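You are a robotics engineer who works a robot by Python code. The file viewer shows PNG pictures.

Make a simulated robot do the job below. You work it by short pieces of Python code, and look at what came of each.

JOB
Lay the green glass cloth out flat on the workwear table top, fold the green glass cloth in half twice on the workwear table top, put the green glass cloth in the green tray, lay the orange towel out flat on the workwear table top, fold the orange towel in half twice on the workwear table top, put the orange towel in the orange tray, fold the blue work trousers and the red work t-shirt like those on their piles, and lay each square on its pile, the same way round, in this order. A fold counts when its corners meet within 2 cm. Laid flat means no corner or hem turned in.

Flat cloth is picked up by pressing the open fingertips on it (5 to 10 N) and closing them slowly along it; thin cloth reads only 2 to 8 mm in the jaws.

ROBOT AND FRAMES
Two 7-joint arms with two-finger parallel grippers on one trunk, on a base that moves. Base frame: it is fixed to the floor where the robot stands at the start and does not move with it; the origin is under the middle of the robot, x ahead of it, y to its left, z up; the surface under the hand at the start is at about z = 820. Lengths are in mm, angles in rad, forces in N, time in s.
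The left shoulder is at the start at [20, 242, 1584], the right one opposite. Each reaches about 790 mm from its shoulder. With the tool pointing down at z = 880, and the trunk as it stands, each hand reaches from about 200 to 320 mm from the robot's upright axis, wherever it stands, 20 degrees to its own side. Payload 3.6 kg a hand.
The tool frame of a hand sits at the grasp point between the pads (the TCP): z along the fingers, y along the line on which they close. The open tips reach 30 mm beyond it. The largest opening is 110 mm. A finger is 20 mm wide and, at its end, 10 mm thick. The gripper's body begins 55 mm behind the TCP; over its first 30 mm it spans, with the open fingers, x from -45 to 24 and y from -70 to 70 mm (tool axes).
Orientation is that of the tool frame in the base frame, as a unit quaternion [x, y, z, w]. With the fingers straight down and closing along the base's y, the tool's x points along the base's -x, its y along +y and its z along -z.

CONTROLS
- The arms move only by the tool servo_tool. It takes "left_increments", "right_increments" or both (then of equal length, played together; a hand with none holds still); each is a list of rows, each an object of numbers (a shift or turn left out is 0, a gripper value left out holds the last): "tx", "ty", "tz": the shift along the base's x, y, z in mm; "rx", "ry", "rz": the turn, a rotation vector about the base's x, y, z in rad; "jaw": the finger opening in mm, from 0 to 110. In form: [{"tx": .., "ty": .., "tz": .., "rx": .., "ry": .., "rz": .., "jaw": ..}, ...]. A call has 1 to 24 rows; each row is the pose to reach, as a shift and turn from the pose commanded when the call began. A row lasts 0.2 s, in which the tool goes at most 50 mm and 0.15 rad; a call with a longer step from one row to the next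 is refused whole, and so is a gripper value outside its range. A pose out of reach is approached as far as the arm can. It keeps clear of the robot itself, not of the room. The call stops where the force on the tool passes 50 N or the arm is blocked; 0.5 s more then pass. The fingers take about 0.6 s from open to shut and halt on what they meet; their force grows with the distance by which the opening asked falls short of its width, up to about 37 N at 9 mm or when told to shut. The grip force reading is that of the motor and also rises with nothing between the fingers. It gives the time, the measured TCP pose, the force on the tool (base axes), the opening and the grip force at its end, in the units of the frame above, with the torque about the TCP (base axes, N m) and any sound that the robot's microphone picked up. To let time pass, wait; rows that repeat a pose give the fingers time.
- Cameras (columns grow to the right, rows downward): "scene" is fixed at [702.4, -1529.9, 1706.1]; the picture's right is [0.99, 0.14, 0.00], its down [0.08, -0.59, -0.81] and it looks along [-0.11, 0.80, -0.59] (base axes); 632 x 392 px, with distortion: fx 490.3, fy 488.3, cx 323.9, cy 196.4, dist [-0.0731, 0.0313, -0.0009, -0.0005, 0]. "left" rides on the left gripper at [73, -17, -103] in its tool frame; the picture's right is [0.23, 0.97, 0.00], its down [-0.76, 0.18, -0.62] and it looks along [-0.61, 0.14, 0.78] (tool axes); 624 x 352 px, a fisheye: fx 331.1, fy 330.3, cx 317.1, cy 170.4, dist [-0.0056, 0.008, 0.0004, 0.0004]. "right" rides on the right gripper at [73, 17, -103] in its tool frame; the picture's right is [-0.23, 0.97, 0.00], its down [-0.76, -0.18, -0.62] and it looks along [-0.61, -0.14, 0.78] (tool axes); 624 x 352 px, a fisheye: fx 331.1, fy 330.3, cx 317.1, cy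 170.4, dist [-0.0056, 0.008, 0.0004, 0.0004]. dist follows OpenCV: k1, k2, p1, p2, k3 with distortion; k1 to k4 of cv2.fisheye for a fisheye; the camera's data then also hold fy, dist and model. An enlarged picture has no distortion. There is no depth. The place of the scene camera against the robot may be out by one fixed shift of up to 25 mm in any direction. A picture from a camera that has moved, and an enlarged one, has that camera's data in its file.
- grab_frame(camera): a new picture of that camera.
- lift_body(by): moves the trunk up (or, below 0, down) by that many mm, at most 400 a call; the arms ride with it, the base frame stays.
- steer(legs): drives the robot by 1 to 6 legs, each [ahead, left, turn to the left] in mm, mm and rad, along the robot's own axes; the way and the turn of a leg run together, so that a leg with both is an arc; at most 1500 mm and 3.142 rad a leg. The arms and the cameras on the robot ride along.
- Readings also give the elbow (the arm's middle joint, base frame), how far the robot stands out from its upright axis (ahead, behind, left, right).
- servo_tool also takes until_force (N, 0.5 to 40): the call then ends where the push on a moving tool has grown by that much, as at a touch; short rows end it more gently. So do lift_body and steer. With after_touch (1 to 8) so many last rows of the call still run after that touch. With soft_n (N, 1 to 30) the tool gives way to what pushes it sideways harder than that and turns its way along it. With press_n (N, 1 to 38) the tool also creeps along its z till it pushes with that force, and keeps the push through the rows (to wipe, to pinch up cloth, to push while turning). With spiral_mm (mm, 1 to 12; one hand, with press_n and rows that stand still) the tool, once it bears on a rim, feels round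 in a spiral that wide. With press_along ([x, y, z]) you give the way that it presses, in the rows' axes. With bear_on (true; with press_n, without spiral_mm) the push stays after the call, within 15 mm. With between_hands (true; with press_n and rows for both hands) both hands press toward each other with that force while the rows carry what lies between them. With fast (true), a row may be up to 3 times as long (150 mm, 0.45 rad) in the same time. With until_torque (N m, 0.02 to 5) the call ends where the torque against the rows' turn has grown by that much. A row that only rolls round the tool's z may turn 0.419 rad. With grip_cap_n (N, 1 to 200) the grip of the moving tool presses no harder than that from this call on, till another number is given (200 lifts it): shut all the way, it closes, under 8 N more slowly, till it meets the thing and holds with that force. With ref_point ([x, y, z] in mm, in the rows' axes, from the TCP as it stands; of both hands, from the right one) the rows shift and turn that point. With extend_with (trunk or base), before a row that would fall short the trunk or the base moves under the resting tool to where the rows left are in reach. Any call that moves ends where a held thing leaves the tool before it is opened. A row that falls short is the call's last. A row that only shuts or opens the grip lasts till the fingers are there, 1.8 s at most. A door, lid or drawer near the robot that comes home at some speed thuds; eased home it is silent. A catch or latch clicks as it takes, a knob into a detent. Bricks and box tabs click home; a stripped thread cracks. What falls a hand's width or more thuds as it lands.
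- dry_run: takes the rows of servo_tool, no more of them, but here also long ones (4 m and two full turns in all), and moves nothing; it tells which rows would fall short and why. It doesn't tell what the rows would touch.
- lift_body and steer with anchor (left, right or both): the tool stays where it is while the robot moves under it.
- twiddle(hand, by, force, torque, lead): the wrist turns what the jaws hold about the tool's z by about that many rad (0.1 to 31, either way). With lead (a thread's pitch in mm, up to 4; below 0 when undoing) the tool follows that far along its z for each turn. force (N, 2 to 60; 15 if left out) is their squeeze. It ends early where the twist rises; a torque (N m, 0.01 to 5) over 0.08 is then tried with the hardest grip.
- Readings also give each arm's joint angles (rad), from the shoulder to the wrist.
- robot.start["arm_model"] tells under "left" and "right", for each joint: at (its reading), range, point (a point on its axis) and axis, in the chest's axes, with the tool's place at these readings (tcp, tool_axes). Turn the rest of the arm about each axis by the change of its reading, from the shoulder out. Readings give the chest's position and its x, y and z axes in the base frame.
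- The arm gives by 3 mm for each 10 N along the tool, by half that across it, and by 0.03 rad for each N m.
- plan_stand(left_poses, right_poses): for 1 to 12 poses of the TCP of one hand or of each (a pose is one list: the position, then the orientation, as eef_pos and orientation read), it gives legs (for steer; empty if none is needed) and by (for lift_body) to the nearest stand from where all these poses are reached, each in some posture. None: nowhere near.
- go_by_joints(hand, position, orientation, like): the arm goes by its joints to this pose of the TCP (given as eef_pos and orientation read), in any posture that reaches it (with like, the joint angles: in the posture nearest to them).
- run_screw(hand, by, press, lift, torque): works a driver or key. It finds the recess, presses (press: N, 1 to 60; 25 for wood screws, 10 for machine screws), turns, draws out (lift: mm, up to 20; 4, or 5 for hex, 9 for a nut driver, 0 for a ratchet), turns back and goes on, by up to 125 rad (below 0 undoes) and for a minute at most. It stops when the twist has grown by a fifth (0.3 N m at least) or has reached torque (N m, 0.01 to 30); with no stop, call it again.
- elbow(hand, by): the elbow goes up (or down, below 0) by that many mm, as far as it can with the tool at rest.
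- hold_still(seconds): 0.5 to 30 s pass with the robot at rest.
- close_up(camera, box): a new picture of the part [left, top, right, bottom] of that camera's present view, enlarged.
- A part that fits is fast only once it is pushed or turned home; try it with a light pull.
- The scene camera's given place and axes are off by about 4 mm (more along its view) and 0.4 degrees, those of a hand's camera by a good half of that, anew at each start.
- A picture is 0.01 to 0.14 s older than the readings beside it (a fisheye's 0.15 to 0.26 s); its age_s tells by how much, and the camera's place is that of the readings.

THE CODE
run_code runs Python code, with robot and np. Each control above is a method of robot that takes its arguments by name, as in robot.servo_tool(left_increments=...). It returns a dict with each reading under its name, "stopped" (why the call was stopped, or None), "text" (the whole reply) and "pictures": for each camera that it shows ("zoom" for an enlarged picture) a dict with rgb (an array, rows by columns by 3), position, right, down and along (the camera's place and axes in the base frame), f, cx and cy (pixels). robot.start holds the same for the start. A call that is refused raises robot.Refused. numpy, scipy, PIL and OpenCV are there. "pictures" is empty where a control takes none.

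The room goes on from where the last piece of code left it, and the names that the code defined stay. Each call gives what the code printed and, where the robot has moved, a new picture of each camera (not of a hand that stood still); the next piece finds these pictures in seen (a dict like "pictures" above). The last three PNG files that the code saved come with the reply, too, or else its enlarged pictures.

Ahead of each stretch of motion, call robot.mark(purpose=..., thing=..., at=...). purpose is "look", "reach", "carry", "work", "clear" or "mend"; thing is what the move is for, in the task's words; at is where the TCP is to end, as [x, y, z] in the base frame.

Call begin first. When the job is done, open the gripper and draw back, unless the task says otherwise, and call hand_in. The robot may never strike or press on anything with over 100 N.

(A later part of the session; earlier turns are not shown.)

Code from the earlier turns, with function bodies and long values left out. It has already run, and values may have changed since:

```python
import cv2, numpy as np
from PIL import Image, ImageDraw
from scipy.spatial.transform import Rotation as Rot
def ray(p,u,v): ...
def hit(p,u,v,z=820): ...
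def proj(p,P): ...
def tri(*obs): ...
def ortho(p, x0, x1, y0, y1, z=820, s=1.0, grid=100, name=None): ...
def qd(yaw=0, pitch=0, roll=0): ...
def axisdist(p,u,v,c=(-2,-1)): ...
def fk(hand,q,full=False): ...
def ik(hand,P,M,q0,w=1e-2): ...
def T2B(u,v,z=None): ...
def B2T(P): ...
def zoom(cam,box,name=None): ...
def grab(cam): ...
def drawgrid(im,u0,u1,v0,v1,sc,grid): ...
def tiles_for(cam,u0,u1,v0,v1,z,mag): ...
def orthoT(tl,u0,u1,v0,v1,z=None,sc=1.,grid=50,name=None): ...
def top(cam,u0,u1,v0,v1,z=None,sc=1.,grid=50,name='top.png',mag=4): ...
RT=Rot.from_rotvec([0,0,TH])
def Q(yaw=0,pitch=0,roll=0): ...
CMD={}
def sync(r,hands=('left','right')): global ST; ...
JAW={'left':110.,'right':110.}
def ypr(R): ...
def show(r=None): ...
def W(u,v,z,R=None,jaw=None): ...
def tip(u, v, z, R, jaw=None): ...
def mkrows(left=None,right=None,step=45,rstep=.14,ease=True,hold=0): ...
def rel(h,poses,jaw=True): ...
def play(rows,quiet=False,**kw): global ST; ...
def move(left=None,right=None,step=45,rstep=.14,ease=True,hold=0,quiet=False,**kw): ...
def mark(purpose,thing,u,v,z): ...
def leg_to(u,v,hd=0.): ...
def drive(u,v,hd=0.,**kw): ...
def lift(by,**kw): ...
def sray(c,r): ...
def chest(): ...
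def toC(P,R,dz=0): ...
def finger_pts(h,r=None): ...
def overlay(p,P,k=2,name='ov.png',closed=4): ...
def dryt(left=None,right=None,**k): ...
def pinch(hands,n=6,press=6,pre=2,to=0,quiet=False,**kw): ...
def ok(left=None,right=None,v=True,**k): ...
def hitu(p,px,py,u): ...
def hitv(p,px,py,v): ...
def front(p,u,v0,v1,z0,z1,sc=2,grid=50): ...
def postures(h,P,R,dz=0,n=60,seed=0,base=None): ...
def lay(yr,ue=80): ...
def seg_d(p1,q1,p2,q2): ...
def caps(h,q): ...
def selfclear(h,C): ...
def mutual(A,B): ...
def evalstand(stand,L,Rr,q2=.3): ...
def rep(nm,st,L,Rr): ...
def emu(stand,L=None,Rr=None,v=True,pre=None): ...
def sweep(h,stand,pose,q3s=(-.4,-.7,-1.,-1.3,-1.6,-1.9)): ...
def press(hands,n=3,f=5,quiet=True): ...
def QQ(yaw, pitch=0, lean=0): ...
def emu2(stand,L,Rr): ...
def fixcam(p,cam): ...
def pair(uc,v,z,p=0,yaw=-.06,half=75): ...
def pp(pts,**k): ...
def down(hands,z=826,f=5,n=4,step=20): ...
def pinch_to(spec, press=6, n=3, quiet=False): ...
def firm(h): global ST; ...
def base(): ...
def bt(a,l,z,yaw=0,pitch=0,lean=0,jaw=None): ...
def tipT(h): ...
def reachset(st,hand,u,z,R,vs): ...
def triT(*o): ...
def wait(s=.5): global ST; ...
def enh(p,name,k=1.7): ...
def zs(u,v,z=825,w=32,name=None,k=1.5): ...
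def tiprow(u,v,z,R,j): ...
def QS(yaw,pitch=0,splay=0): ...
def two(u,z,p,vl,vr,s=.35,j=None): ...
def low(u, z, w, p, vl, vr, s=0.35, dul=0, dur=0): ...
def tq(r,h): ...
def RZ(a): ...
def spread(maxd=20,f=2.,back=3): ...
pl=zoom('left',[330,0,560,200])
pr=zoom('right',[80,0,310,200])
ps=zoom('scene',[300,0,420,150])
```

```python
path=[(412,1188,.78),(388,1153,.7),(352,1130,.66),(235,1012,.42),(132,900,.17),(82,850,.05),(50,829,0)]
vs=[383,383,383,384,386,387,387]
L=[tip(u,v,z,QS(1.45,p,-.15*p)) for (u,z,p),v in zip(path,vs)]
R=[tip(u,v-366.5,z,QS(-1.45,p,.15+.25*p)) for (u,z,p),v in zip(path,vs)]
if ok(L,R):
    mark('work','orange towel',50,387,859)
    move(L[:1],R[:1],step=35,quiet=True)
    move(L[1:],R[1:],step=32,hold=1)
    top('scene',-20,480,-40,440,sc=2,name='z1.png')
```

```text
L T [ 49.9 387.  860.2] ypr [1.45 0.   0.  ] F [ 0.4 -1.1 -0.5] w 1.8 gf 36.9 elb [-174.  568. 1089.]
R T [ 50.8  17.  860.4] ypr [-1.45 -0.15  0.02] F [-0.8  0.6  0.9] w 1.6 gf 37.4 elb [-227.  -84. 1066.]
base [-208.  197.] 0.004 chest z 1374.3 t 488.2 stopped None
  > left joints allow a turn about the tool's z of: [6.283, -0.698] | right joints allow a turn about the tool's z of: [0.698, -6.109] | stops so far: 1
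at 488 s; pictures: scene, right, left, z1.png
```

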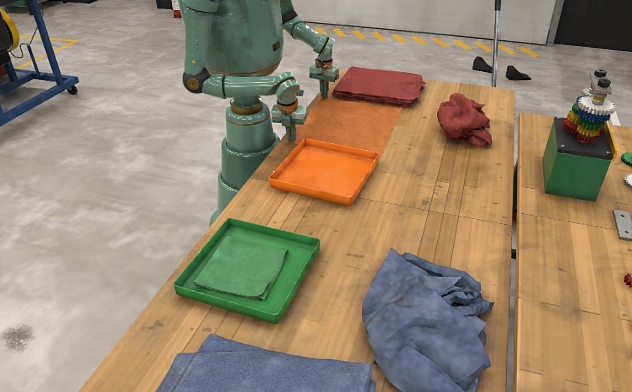

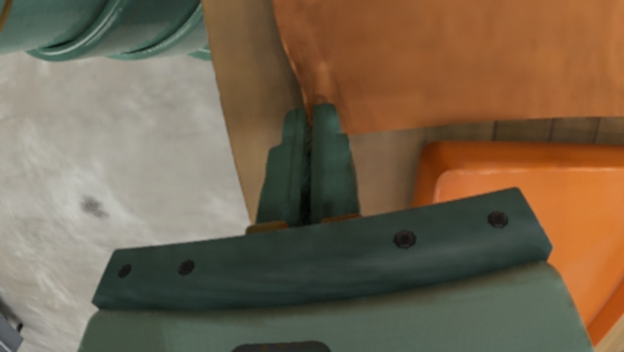

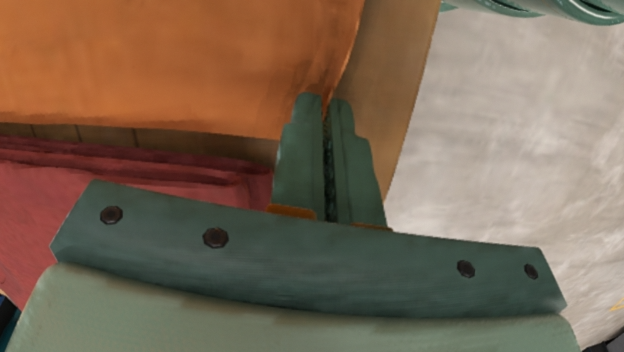

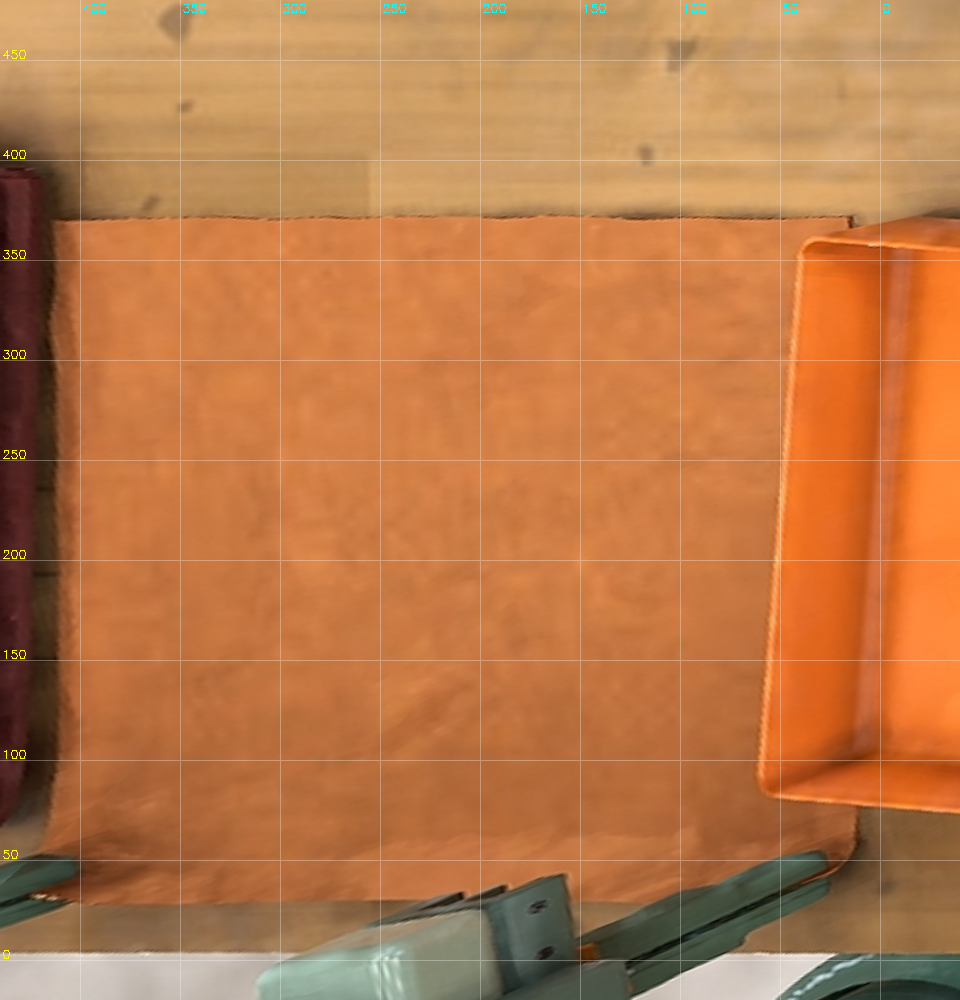

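```python
mark('clear','orange towel',28,387,890)
RL=QQ(1.45,0); RR=QS(-1.45,0,.1)
L=[tip(41,387,828,RL,22),tip(27,389,827,RL,22),tip(18,390,832,RL,22),tip(22,388,868,RL,28)]
R=[tip(41,20,828,RR,22),tip(27,17,827,RR,22),tip(18,15,832,RR,22),tip(22,18,868,RR,28)]
if ok(L,R):
    move(L,R,step=11,hold=2)
    top('scene',-20,480,-40,440,sc=2,name='z1.png')
    ps=zs(40,25,825,36,'z2.png',1.2); ps=zs(40,395,825,36,'z3.png',1.2)
```

```text
L T [ 22.5 387.8 898.7] ypr [ 1.45 -0.    0.  ] F [-0.  -0.5  0.1] w 28.1 gf 0.1 elb [-224.  539. 1081.]
R T [ 21.2  15.8 899. ] ypr [-1.45 -0.1   0.01] F [1.2 0.1 0.3] w 28.1 gf 0.2 elb [-258.  -81. 1074.]
base [-208.  197.] 0.004 chest z 1374.4 t 490.6 stopped None
  > left joints allow a turn about the tool's z of: [6.283, -0.698] | right joints allow a turn about the tool's z of: [0.524, -6.283] | stops so far: 1
at 491 s; pictures: scene, right, left, z1.png, z2.png, z3.png
```

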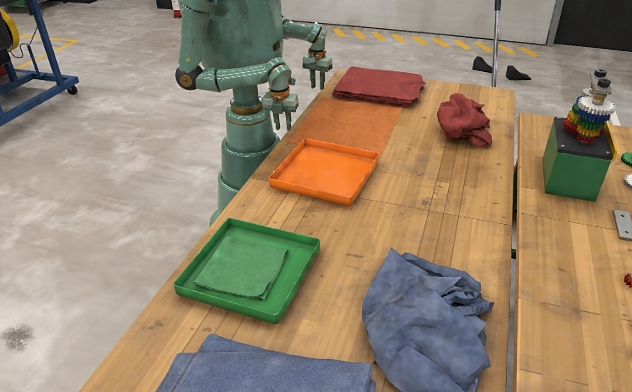

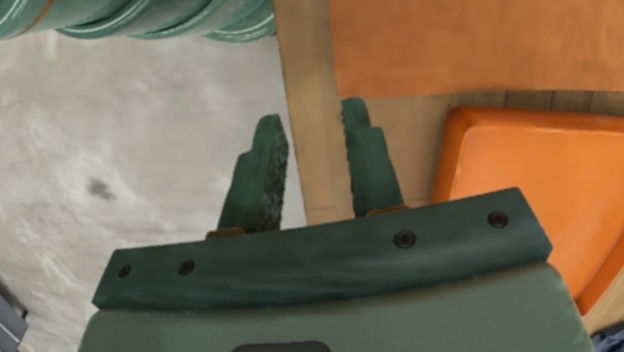

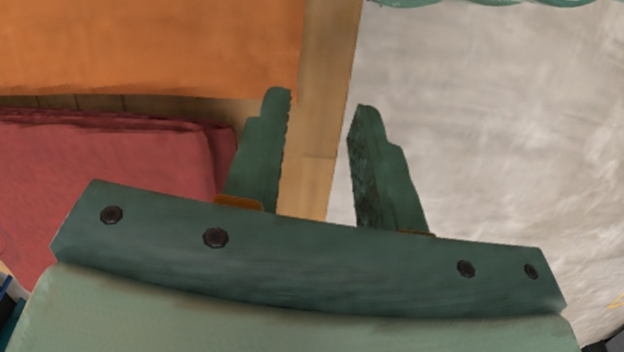

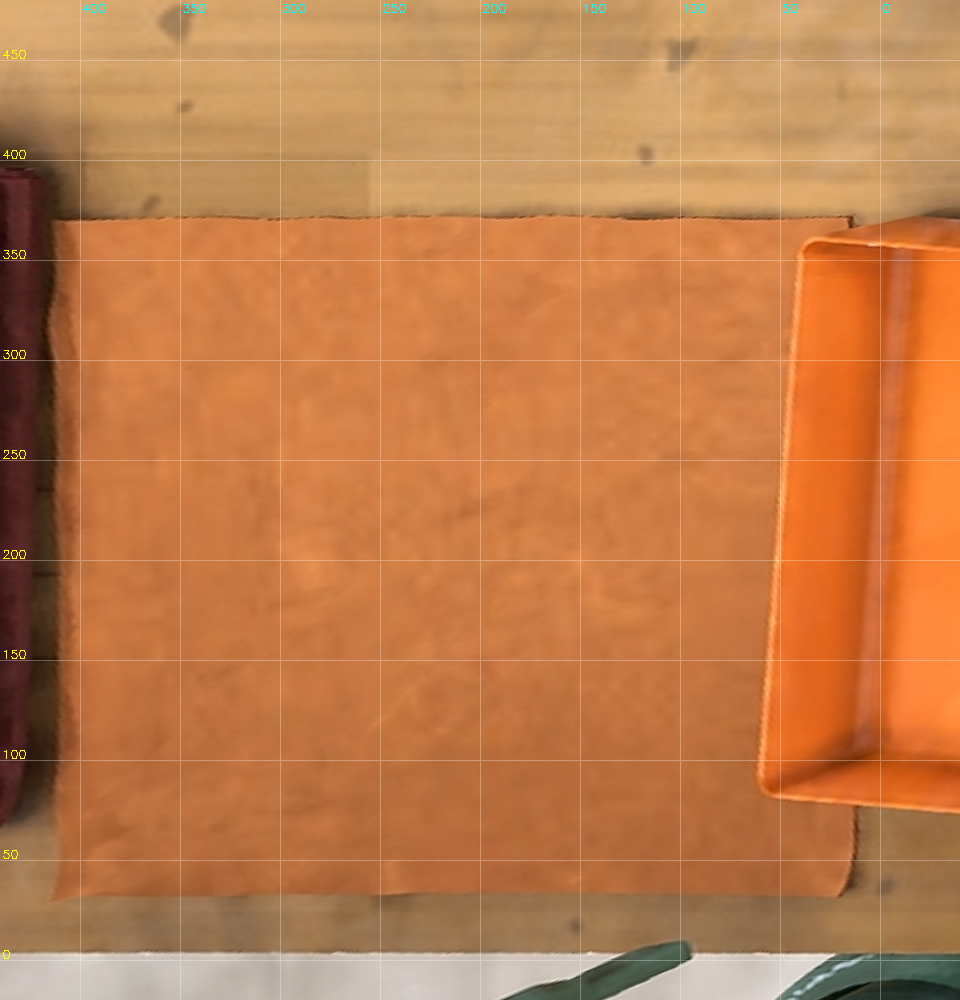

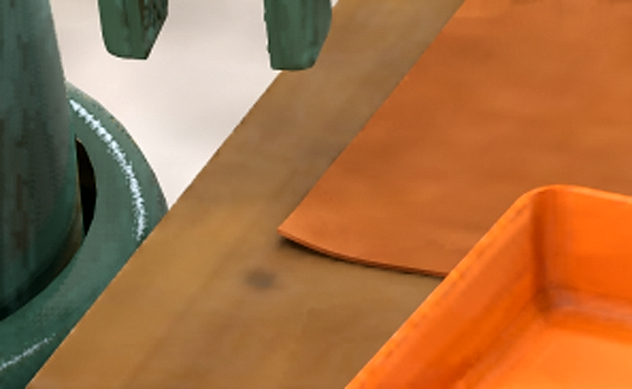

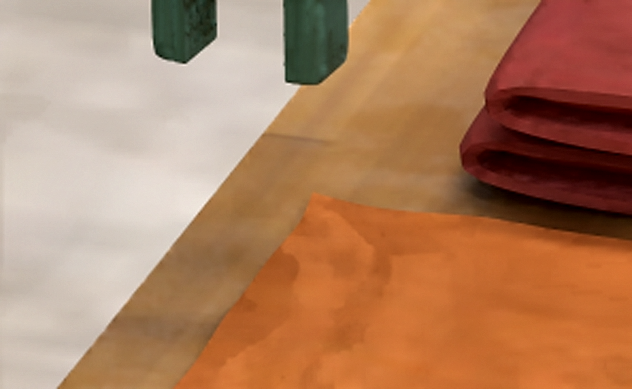

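```python
mark('reach','orange towel',45,25,851)
L=[bt(225,70,885,.3,0,0,30),bt(215,-35,885,-.8,0,0,30)]; R=[bt(330,-230,890,-1.1,0,0,30),bt(421,-270,890,-.8,0,0,30)]
if ok(L,R):
    move(L,R,quiet=True)
    drive(-132,-88,.8)
    L=[tip(45,25,850,Q(0,0,.03),30)]; R=[tip(359,26,850,Q(0,0,.03),30)]
    if ok(L,R):
        move(L,R,step=25,hold=1)
        a=orthoT(tiles_for('left',10,110,-30,70,821.5,3),10,110,-30,70,821.5,5,20); b=orthoT(tiles_for('right',300,400,-30,70,821.5,3),300,400,-30,70,821.5,5,20)
        Image.fromarray(np.hstack([a,b])).save('z1.png')
```

```text
L T [ 45.3  42.4 914.8] ypr [ 0.01 -0.    0.01] F [-0.5 -0.8 -0.3] w 29.8 gf 0.1 elb [-211.  175. 1078.]
R T [352.9  30.3 920.6] ypr [0.01 0.   0.  ] F [ 1.1 -0.5  0.2] w 29.5 gf 0.2 elb [ 201. -216. 1090.]
base [-130.3  -86.5] 0.814 chest z 1371.6 t 497.0 stopped None
  > stops so far: 1
L T [ 44.1  25.2 880.3] ypr [-0.    0.    0.03] F [ 0.1 -0.7  0. ] w 29.8 gf 0.0 elb [-207.  163. 1076.]
R T [359.6  27.2 880.6] ypr [-0.   -0.    0.02] F [-0.1  0.7  0.4] w 29.5 gf 0.1 elb [ 199. -221. 1090.]
base [-130.6  -86.2] 0.812 chest z 1372.4 t 497.9 stopped None
  > left joints allow a turn about the tool's z of: [4.538, -1.047] | right joints allow a turn about the tool's z of: [1.745, -4.887] | stops so far: 1
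at 498 s; pictures: scene, right, left, z1.png
```

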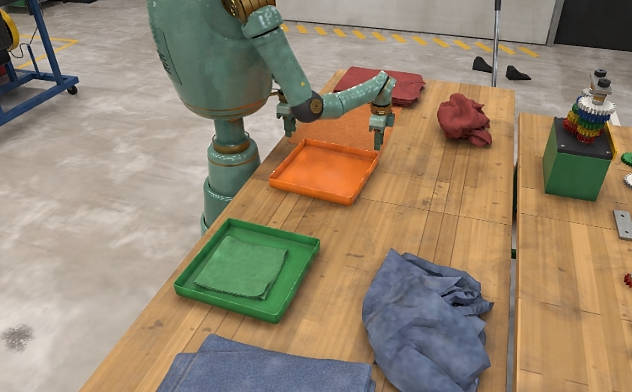

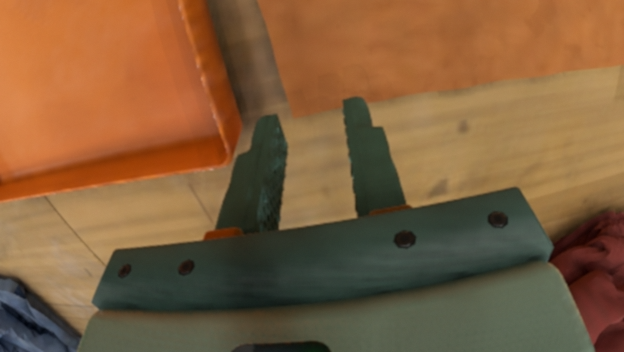

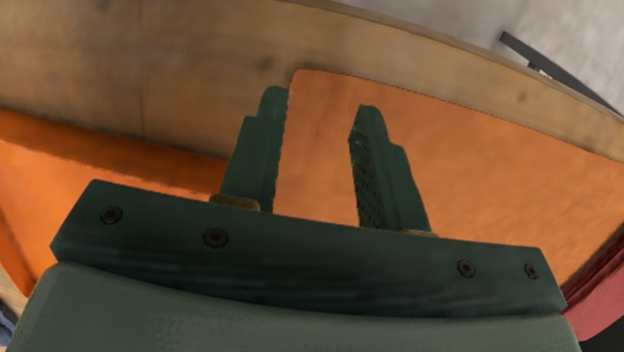

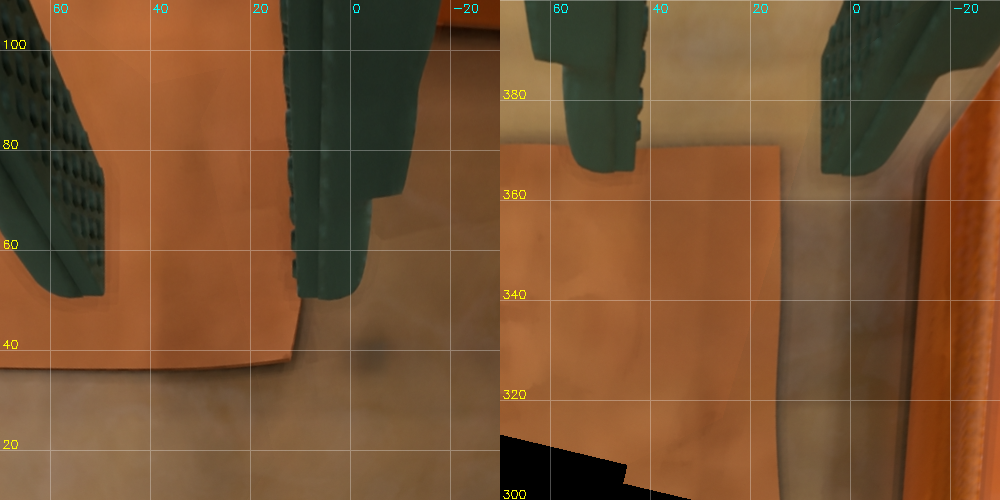

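```python
def load(r,h):
    R_=Rot.from_quat(r[h+'_orientation']); t=R_.inv().apply(r[h+'_wrist_torque'])*1000; f=R_.inv().apply(r.get(h+'_mean force',r[h+'_force']))
    y=(t[0]+30*f[1])/min(f[2],-1); ty=RT.inv().apply(R_.apply([0,1,0]))
    return f'{h}: Fz {f[2]:.1f} y-load {y:.0f} tipz {tipT(h)[2]:.2f} roll {ty[2]:.3f} w {r[h+"_grip_width"]}'
move([tip(47,22.5,823,Q(0,0,.03),30)],[tip(359,26,823,Q(0,0,.03),30)],step=15,quiet=True)
r=press(['left','right'],n=4,f=8,quiet=False); print(load(r,'left')); print(load(r,'right'))
enh(zoom('left',[220,20,420,220]),'z1.png',1.2); enh(zoom('right',[220,20,420,220]),'z2.png',1.2)
```

```text
L T [ 46.1  22.3 851.8] ypr [-0.    0.01  0.03] F [-1.   0.1  9.1] w 30.0 gf 0.6 elb [-202.  162. 1076.]
R T [360.1  25.8 851.1] ypr [-0.    0.    0.03] F [-0.1  0.1  6.4] w 29.5 gf 0.5 elb [ 202. -215. 1091.]
base [-130.6  -86.3] 0.812 chest z 1372.9 t 500.1 stopped None
  > left joints allow a turn about the tool's z of: [4.538, -1.047] | right joints allow a turn about the tool's z of: [1.92, -4.712] | stops so far: 1
left: Fz -6.4 y-load 24 tipz 821.81 roll 0.031 w 30.0
right: Fz -5.5 y-load 28 tipz 821.12 roll 0.032 w 29.5
at 500 s; pictures: scene, right, left, z1.png, z2.png
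```

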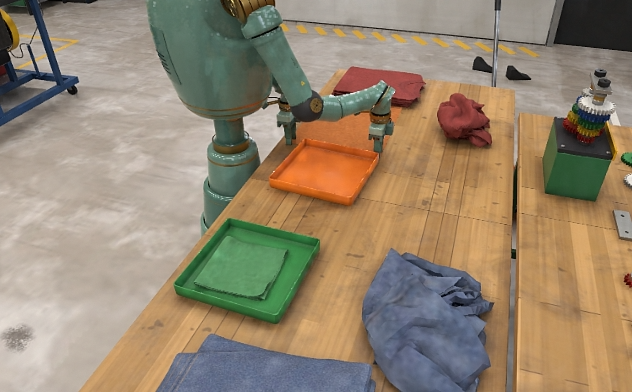

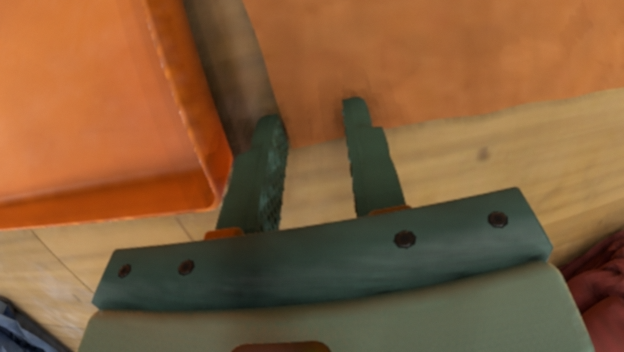

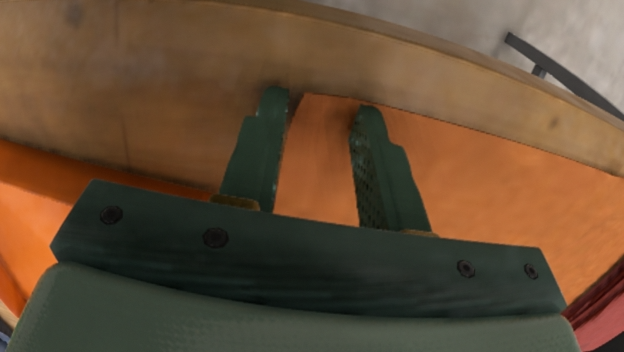

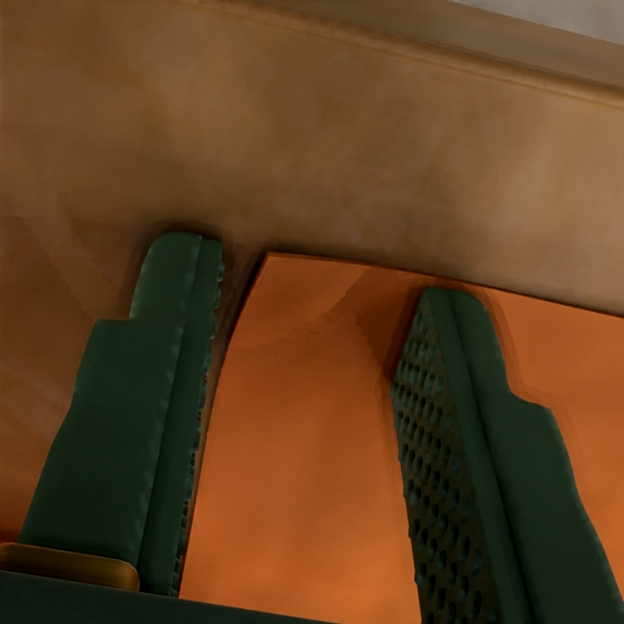

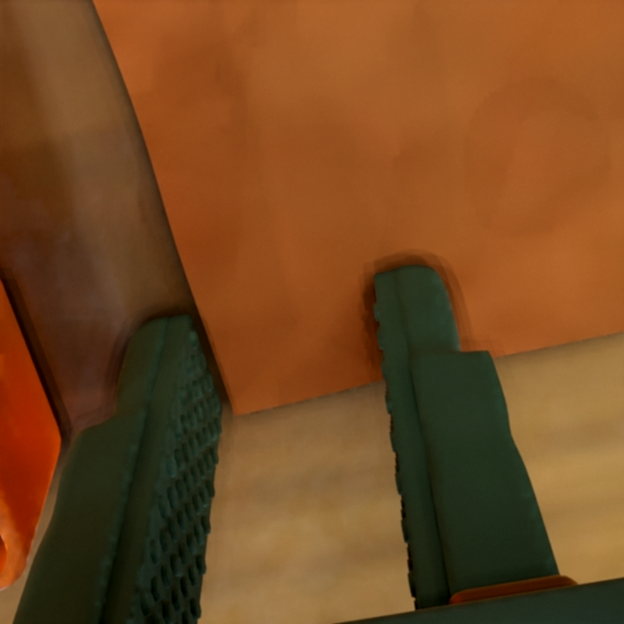

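```python
rows={}
for h in('left','right'):
    u,v,z=tipT(h); rows[h]=[tiprow(u,v+.9*k,z,Q(0,0,.032+.004*k),30*(1-k/5)) for k in (1,2,3,4,5)]; rows[h].append(rows[h][-1])
r=play(rows,press_n=8)
if min(r['left_grip_width'],r['right_grip_width'])>1:
    mark('work','orange towel',47,335,858)
    L=[tip(47,27,860,Q(0)),tip(47,28,905,Q(0)),tip(47,45,915,Q(0))]; R=[tip(359,29,860,Q(0)),tip(359,29,905,Q(0)),tip(359,46,915,Q(0))]
    if ok(L,R): move(L,R,step=22,hold=1)
top('scene',-20,480,-40,440,sc=2,name='z1.png');
enh(zoom('left',[220,20,420,220]),'z2.png',1.2); enh(zoom('right',[220,20,420,220]),'z3.png',1.2)
```

```text
L T [ 46.   24.3 852.2] ypr [-0.    0.    0.05] F [ 2.4 -3.4  7.2] w 7.9 gf 9.8 elb [-202.  161. 1076.]
R T [360.1  29.7 851.6] ypr [ 0.   -0.    0.04] F [-2.  -1.1  5.6] w 8.9 gf 30.6 elb [ 201. -214. 1088.]
base [-130.5  -86.3] 0.812 chest z 1372.8 t 501.6 stopped None
  > left joints allow a turn about the tool's z of: [4.538, -1.047] | right joints allow a turn about the tool's z of: [1.92, -4.712] | stops so far: 1
!! left off by 5.3 0.01
L T [ 47.5  46.6 940. ] ypr [ 0.   -0.01  0.01] F [ 0.3  0.4 -0.4] w 1.7 gf 36.1 elb [-208.  171. 1075.]
R T [358.7  45.2 943. ] ypr [0. 0. 0.] F [ 0.2 -0.3 -0.5] w 2.1 gf 5.3 elb [ 203. -197. 1093.]
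base [-130.6  -86.2] 0.812 chest z 1373.2 t 503.4 stopped None
  > left joints allow a turn about the tool's z of: [4.538, -1.047] | right joints allow a turn about the tool's z of: [1.571, -5.061] | stops so far: 1
at 503 s; pictures: scene, right, left, z1.png, z2.png, z3.png
```

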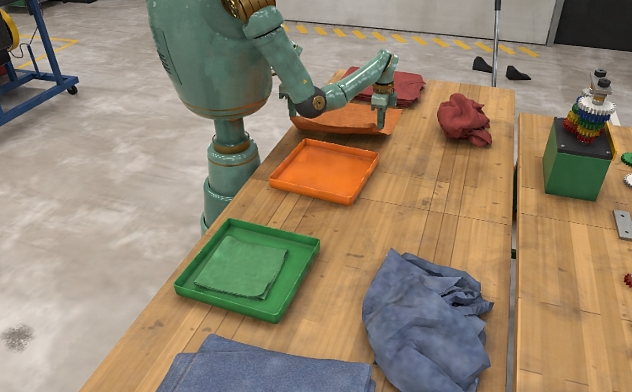

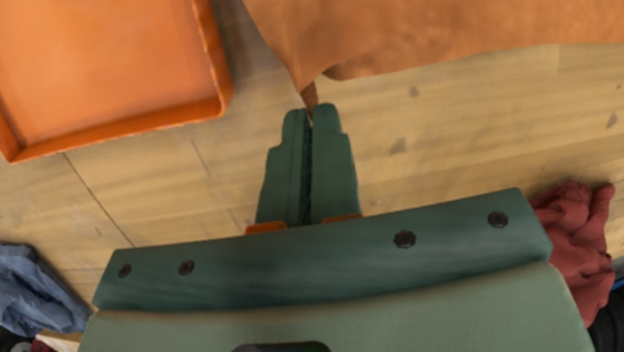

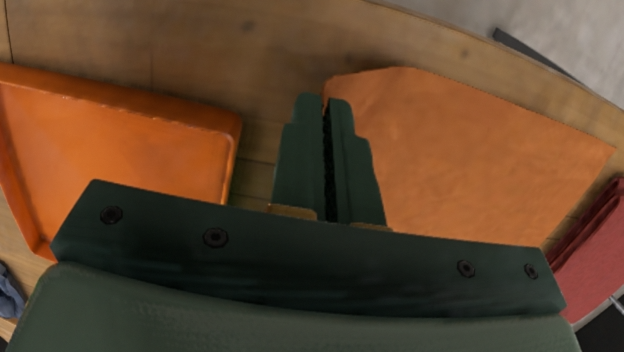

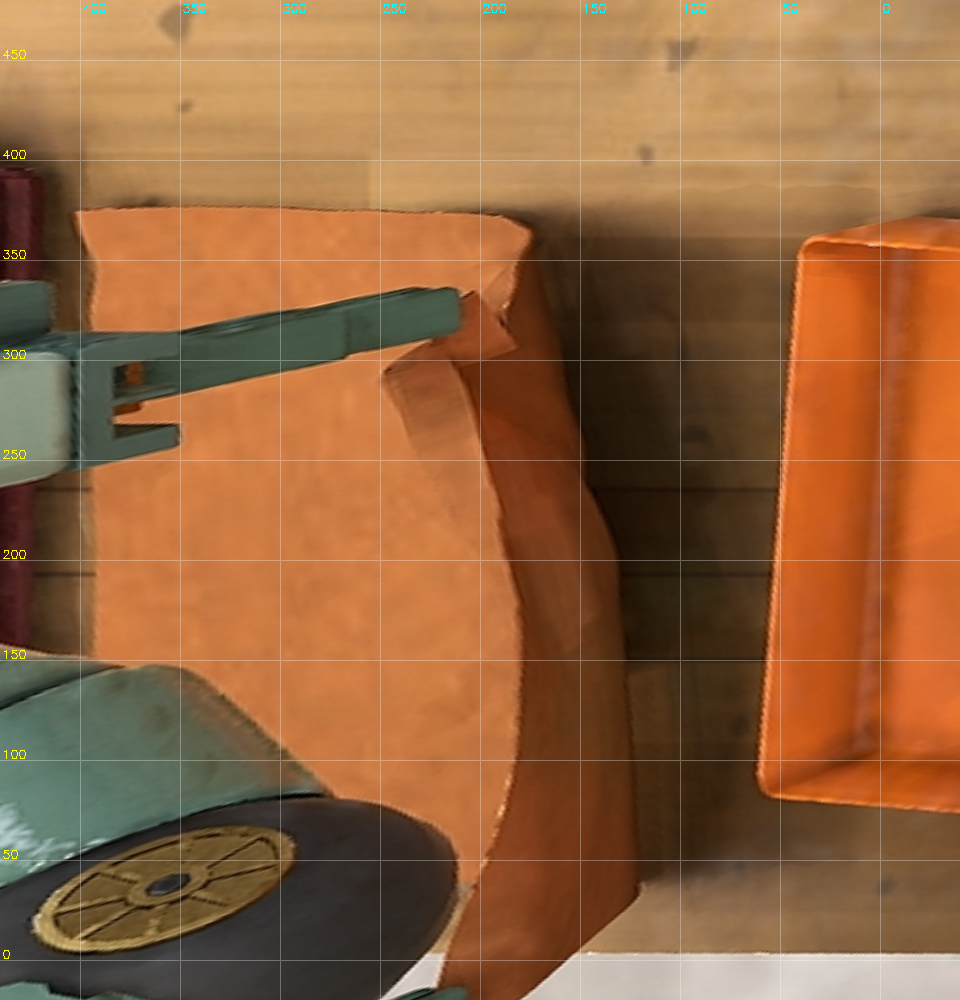

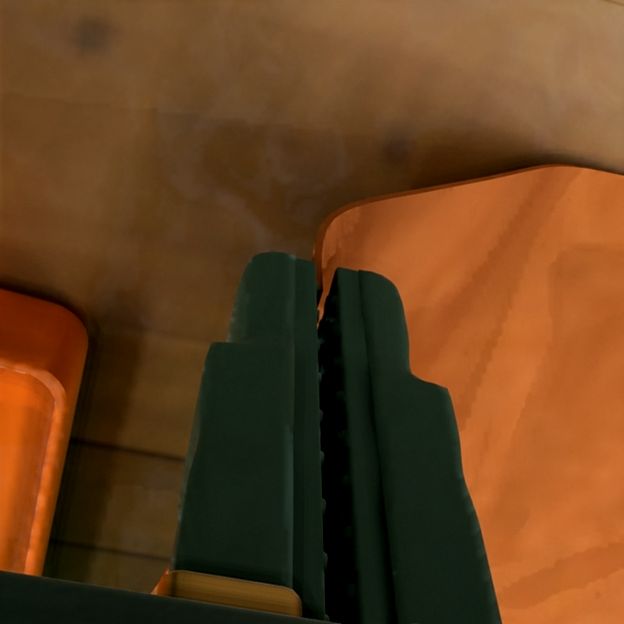

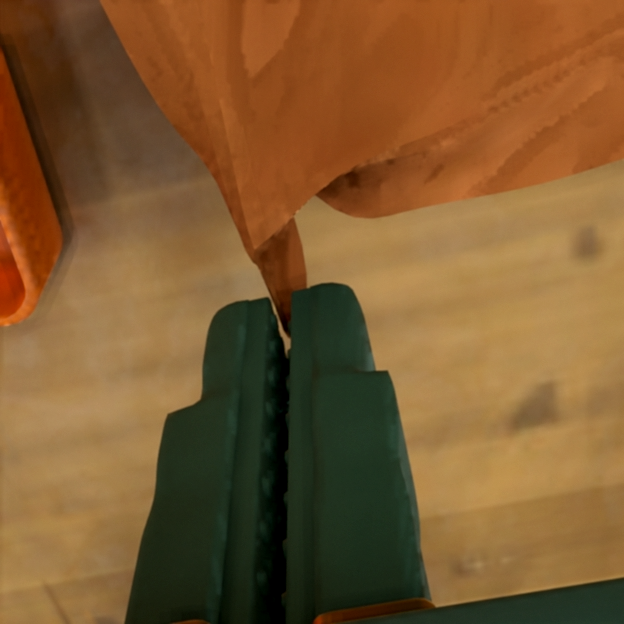

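```python
ps=zs(335,50,895,50,'z1.png',1.3)
pr=zoom('right',[250,0,380,130]); enh(pr,'z2.png',1.4)
ps2=zs(60,50,890,60,'z3.png',1.3)
```

```text
at 503 s; pictures: z1.png, z2.png, z3.png
```

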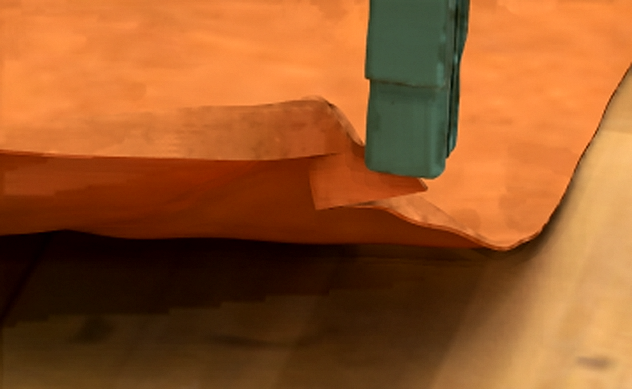

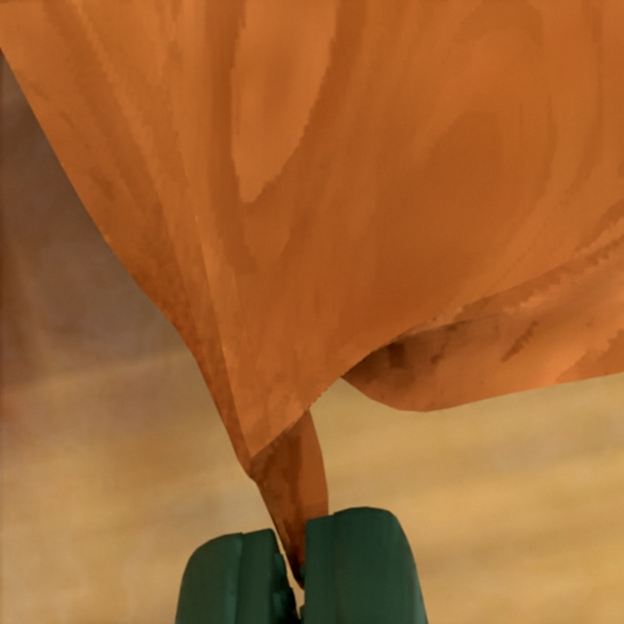

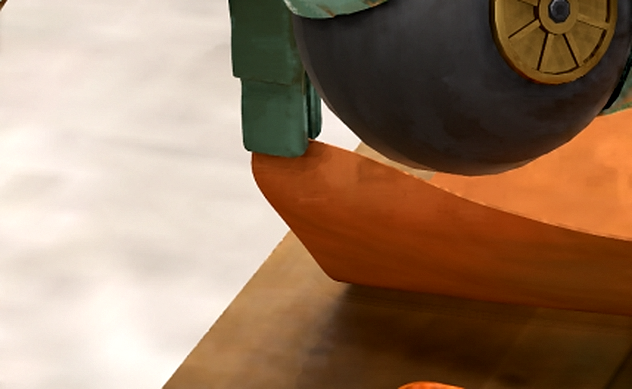

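```python
S={'top':(322,100),'hemend':(338,153),'lowleft':(316,208),'right':(428,188),'mid':(385,205),'edgeL':(310,170),'foot':(505,248),'nearfinger':(362,142)}
Rr_={'apex':(250,460),'apex2':(250,475),'notch':(345,378),'f1':(310,410),'f2':(326,495),'ftip':(300,585),'b':(420,325),'foot':(415,411),'leftk':(178,330)}
for a,pa in S.items():
    print(a,[(b,)+tuple(triT((ps,*pa),(pr,*pb))[0].round(0))+(float(triT((ps,*pa),(pr,*pb))[1][0]),) for b,pb in Rr_.items() if triT((ps,*pa),(pr,*pb))[1][0]<2.2])
print(tipT('right'))
```

```text
top [('apex', np.float64(335.0), np.float64(45.0), np.float64(928.0), 0.1), ('apex2', np.float64(336.0), np.float64(44.0), np.float64(928.0), 0.5), ('notch', np.float64(332.0), np.float64(55.0), np.float64(922.0), 0.7), ('f1', np.float64(334.0), np.float64(51.0), np.float64(924.0), 0.4), ('b', np.float64(331.0), np.float64(63.0), np.float64(918.0), 0.8)]
hemend [('apex', np.float64(341.0), np.float64(43.0), np.float64(914.0), 0.2), ('apex2', np.float64(342.0), np.float64(42.0), np.float64(915.0), 0.8), ('notch', np.float64(338.0), np.float64(54.0), np.float64(908.0), 0.5), ('f1', np.float64(339.0), np.float64(50.0), np.float64(910.0), 0.2), ('b', np.float64(336.0), np.float64(63.0), np.float64(903.0), 0.6)]
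lowleft []
right [('ftip', np.float64(364.0), np.float64(44.0), np.float64(906.0), 1.9)]
mid [('f2', np.float64(354.0), np.float64(48.0), np.float64(898.0), 0.7), ('foot', np.float64(351.0), np.float64(60.0), np.float64(891.0), 0.4)]
edgeL []
foot []
nearfinger [('f2', np.float64(346.0), np.float64(50.0), np.float64(915.0), 0.4), ('foot', np.float64(343.0), np.float64(61.0), np.float64(908.0), 0.5)]
[358.79  45.34 913.  ]
at 503 s; pictures: none, as the robot has not moved
```

```python
bu,bv,hd=base()
drive(bu,bv+215,hd); wait()
top('scene',-20,480,-40,440,sc=2,name='z1.png')
top('left',0,160,160,420,z=821.5,sc=3,grid=20,name='z2.png',mag=2)
top('right',270,430,160,420,z=821.5,sc=3,grid=20,name='z3.png',mag=2);
```

```text
L T [ 46.  259.7 941.6] ypr [-0. -0.  0.] F [-0.2  0.4 -0.4] w 1.7 gf 36.5 elb [-208.  382. 1078.]
R T [358.3 257.1 943.5] ypr [-0.  0.  0.] F [-0.  -0.5  0.2] w 2.1 gf 5.8 elb [ 200.   15. 1092.]
base [-128.5  128. ] 0.801 chest z 1371.8 t 505.9 stopped None
  > stops so far: 1
at 507 s; pictures: scene, right, left, z1.png, z2.png, z3.png
```

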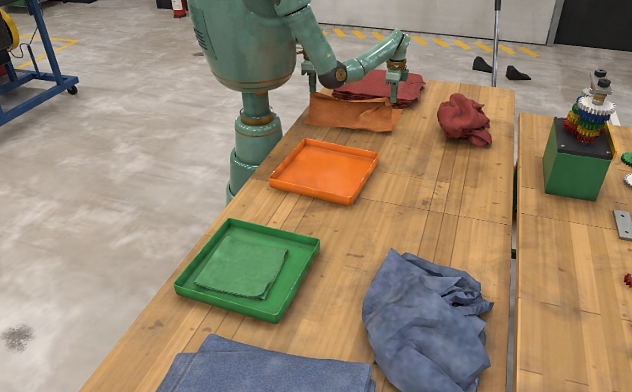

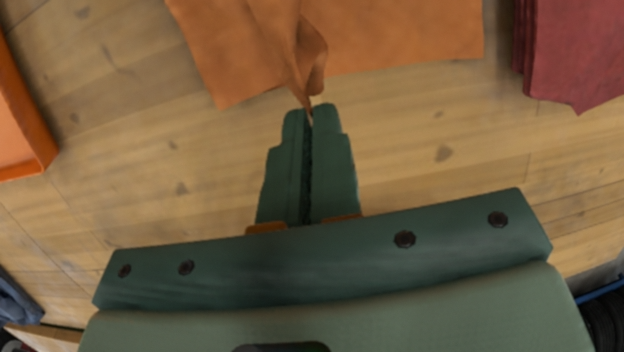

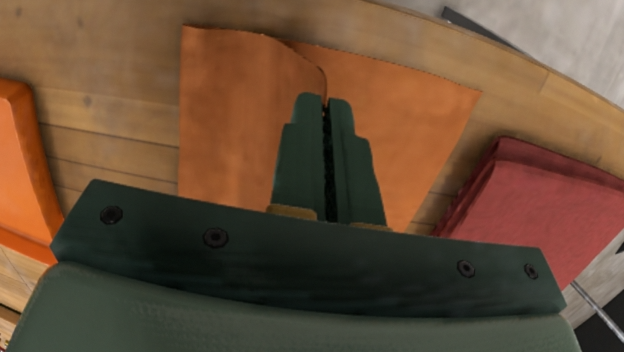

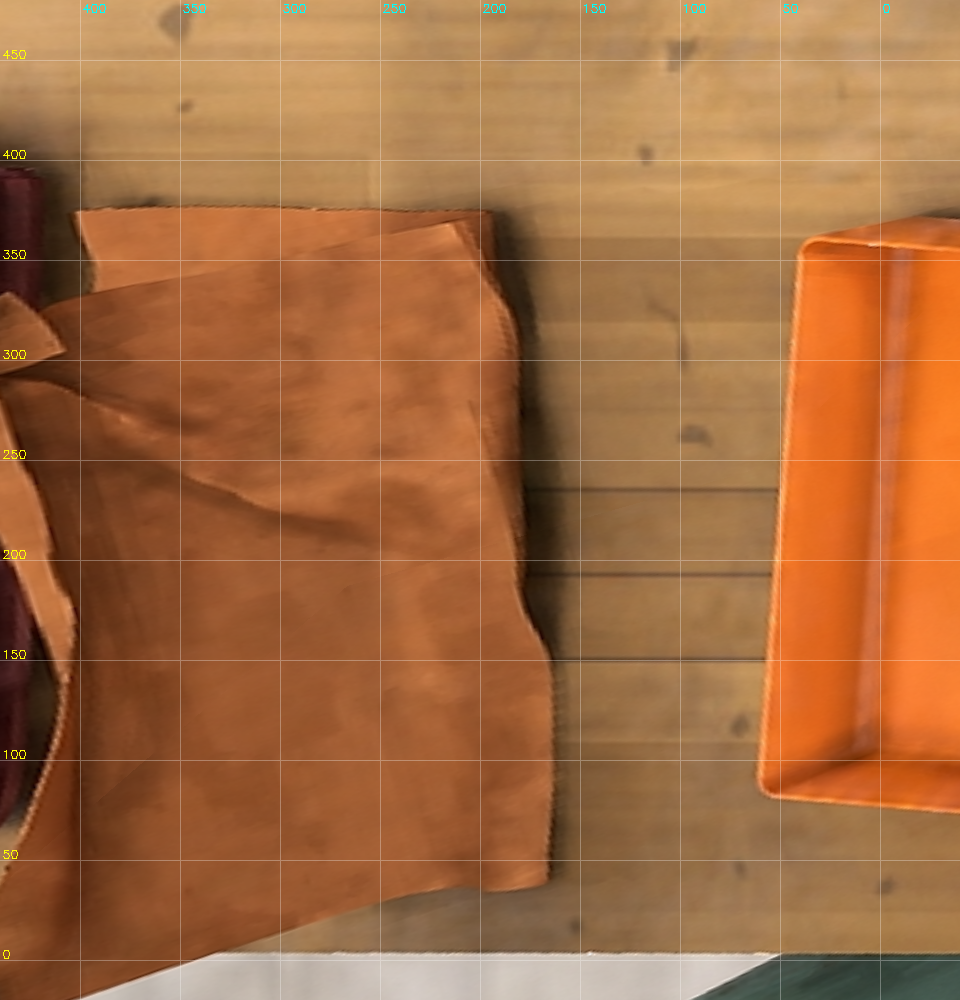

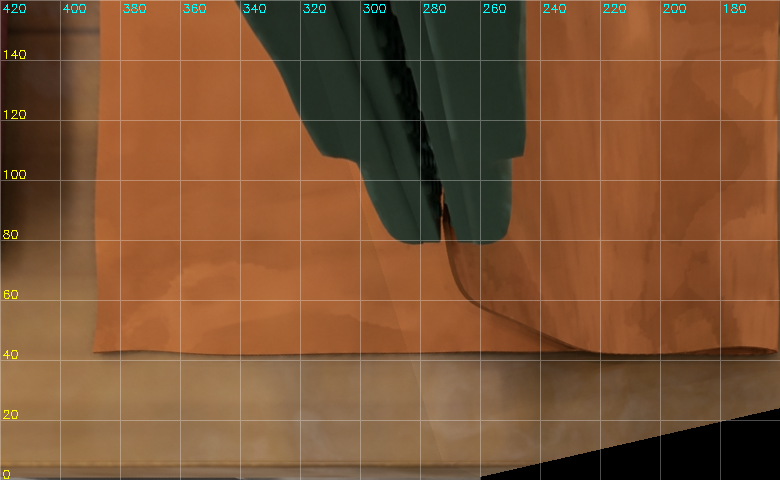

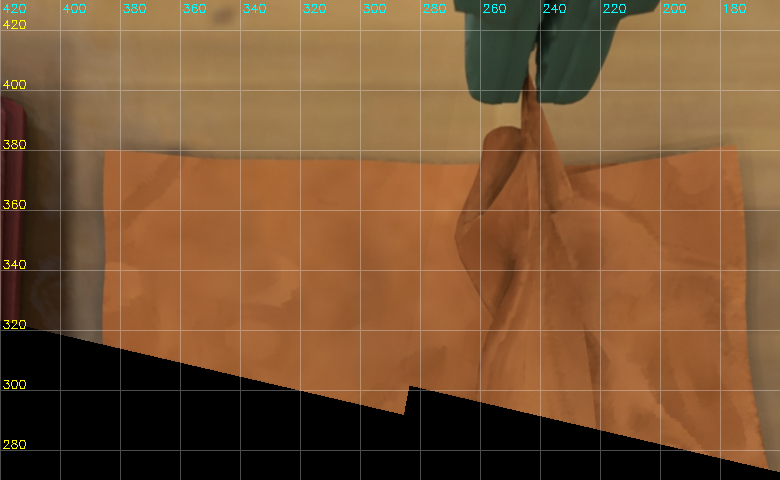

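```python
L=[tip(49,300,878,Q(0)),tip(52,345,845,Q(0))]; R=[tip(362,288,878,Q(0)),tip(366,328,845,Q(0))]
def twoview(name,v0,v1,ul=(0,130),ur=(290,420),z=822.5,sc=3):
    a=orthoT(tiles_for('left',*ul,v0,v1,z,2),*ul,v0,v1,z,sc,20); b=orthoT(tiles_for('right',*ur,v0,v1,z,2),*ur,v0,v1,z,sc,20)
    Image.fromarray(np.vstack([b,a])).save(name)
if ok(L,R):
    move(L,R,step=22,hold=1)
    twoview('z1.png',150,420)
    ps=zs(340,330,835,60,'z2.png',1.3)
```

```text
L T [ 53.8 344.  875. ] ypr [-0.  0. -0.] F [ 0.2 -0.3 -0.4] w 1.7 gf 36.1 elb [-222.  429. 1089.]
R T [365.3 326.9 875.6] ypr [-0.  0.  0.] F [-0.3  0.9 -0.4] w 2.1 gf 6.3 elb [ 217.   88. 1120.]
base [-128.5  127.7] 0.801 chest z 1373.3 t 508.7 stopped None
  > left joints allow a turn about the tool's z of: [4.189, -1.92] | right joints allow a turn about the tool's z of: [1.745, -4.712] | stops so far: 1
at 509 s; pictures: scene, right, left, z1.png, z2.png
```

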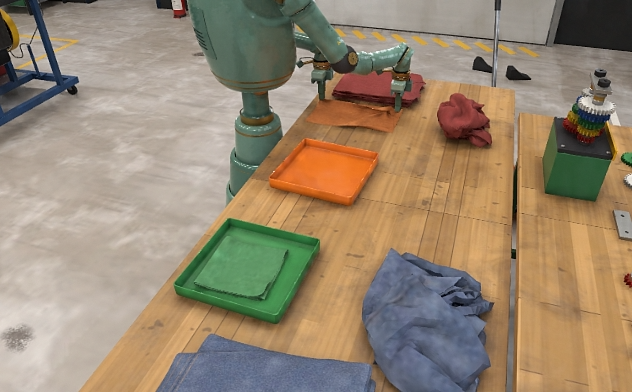

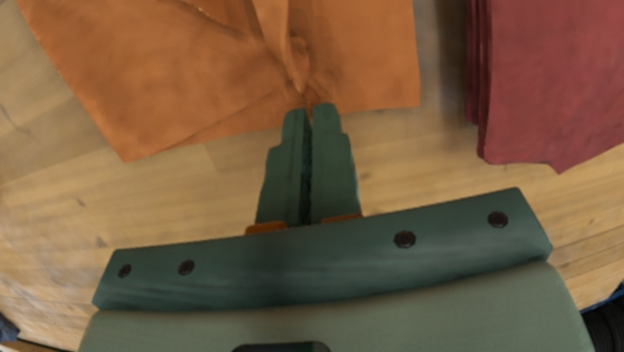

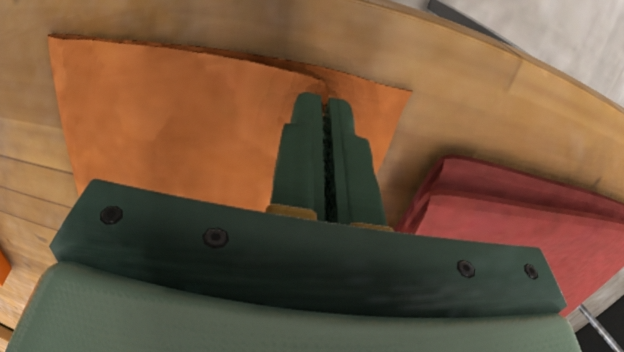

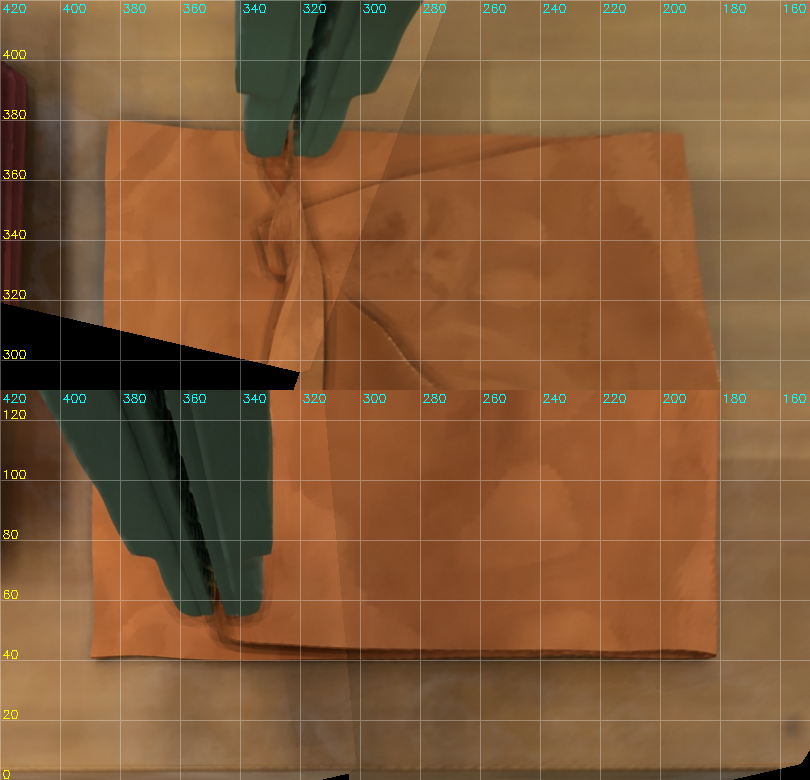

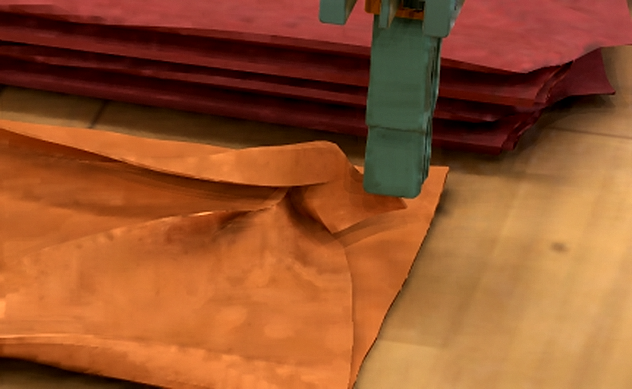

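```python
L=[tip(52,358,834,Q(0)),tip(52,362,830,Q(0)),tip(52,362,830,Q(0))]
R=[tip(366,332,838,Q(0),0),tip(366,340,838,Q(0),22),tip(366,340,872,Q(0),26)]
if ok(L,R):
    move(L,R,step=12,hold=3)
    twoview('z1.png',150,420)
    ps=zs(340,330,835,60,'z2.png',1.3)
    pr=zoom('right',[220,0,420,160]); enh(pr,'z3.png',1.3)
```

```text
L T [ 52.7 360.7 861.2] ypr [ 0.  0. -0.] F [ 1.2 -0.7  2.7] w 1.7 gf 36.3 elb [-227.  439. 1090.]
R T [366.1 339.4 901.1] ypr [-0.  0.  0.] F [ 0.5 -0.5  0.4] w 25.5 gf 0.1 elb [ 216.   92. 1123.]
base [-128.5  127.7] 0.801 chest z 1373.3 t 510.7 stopped None
  > left joints allow a turn about the tool's z of: [4.189, -2.094] | right joints allow a turn about the tool's z of: [1.745, -4.887] | stops so far: 1
at 511 s; pictures: scene, right, left, z1.png, z2.png, z3.png
```

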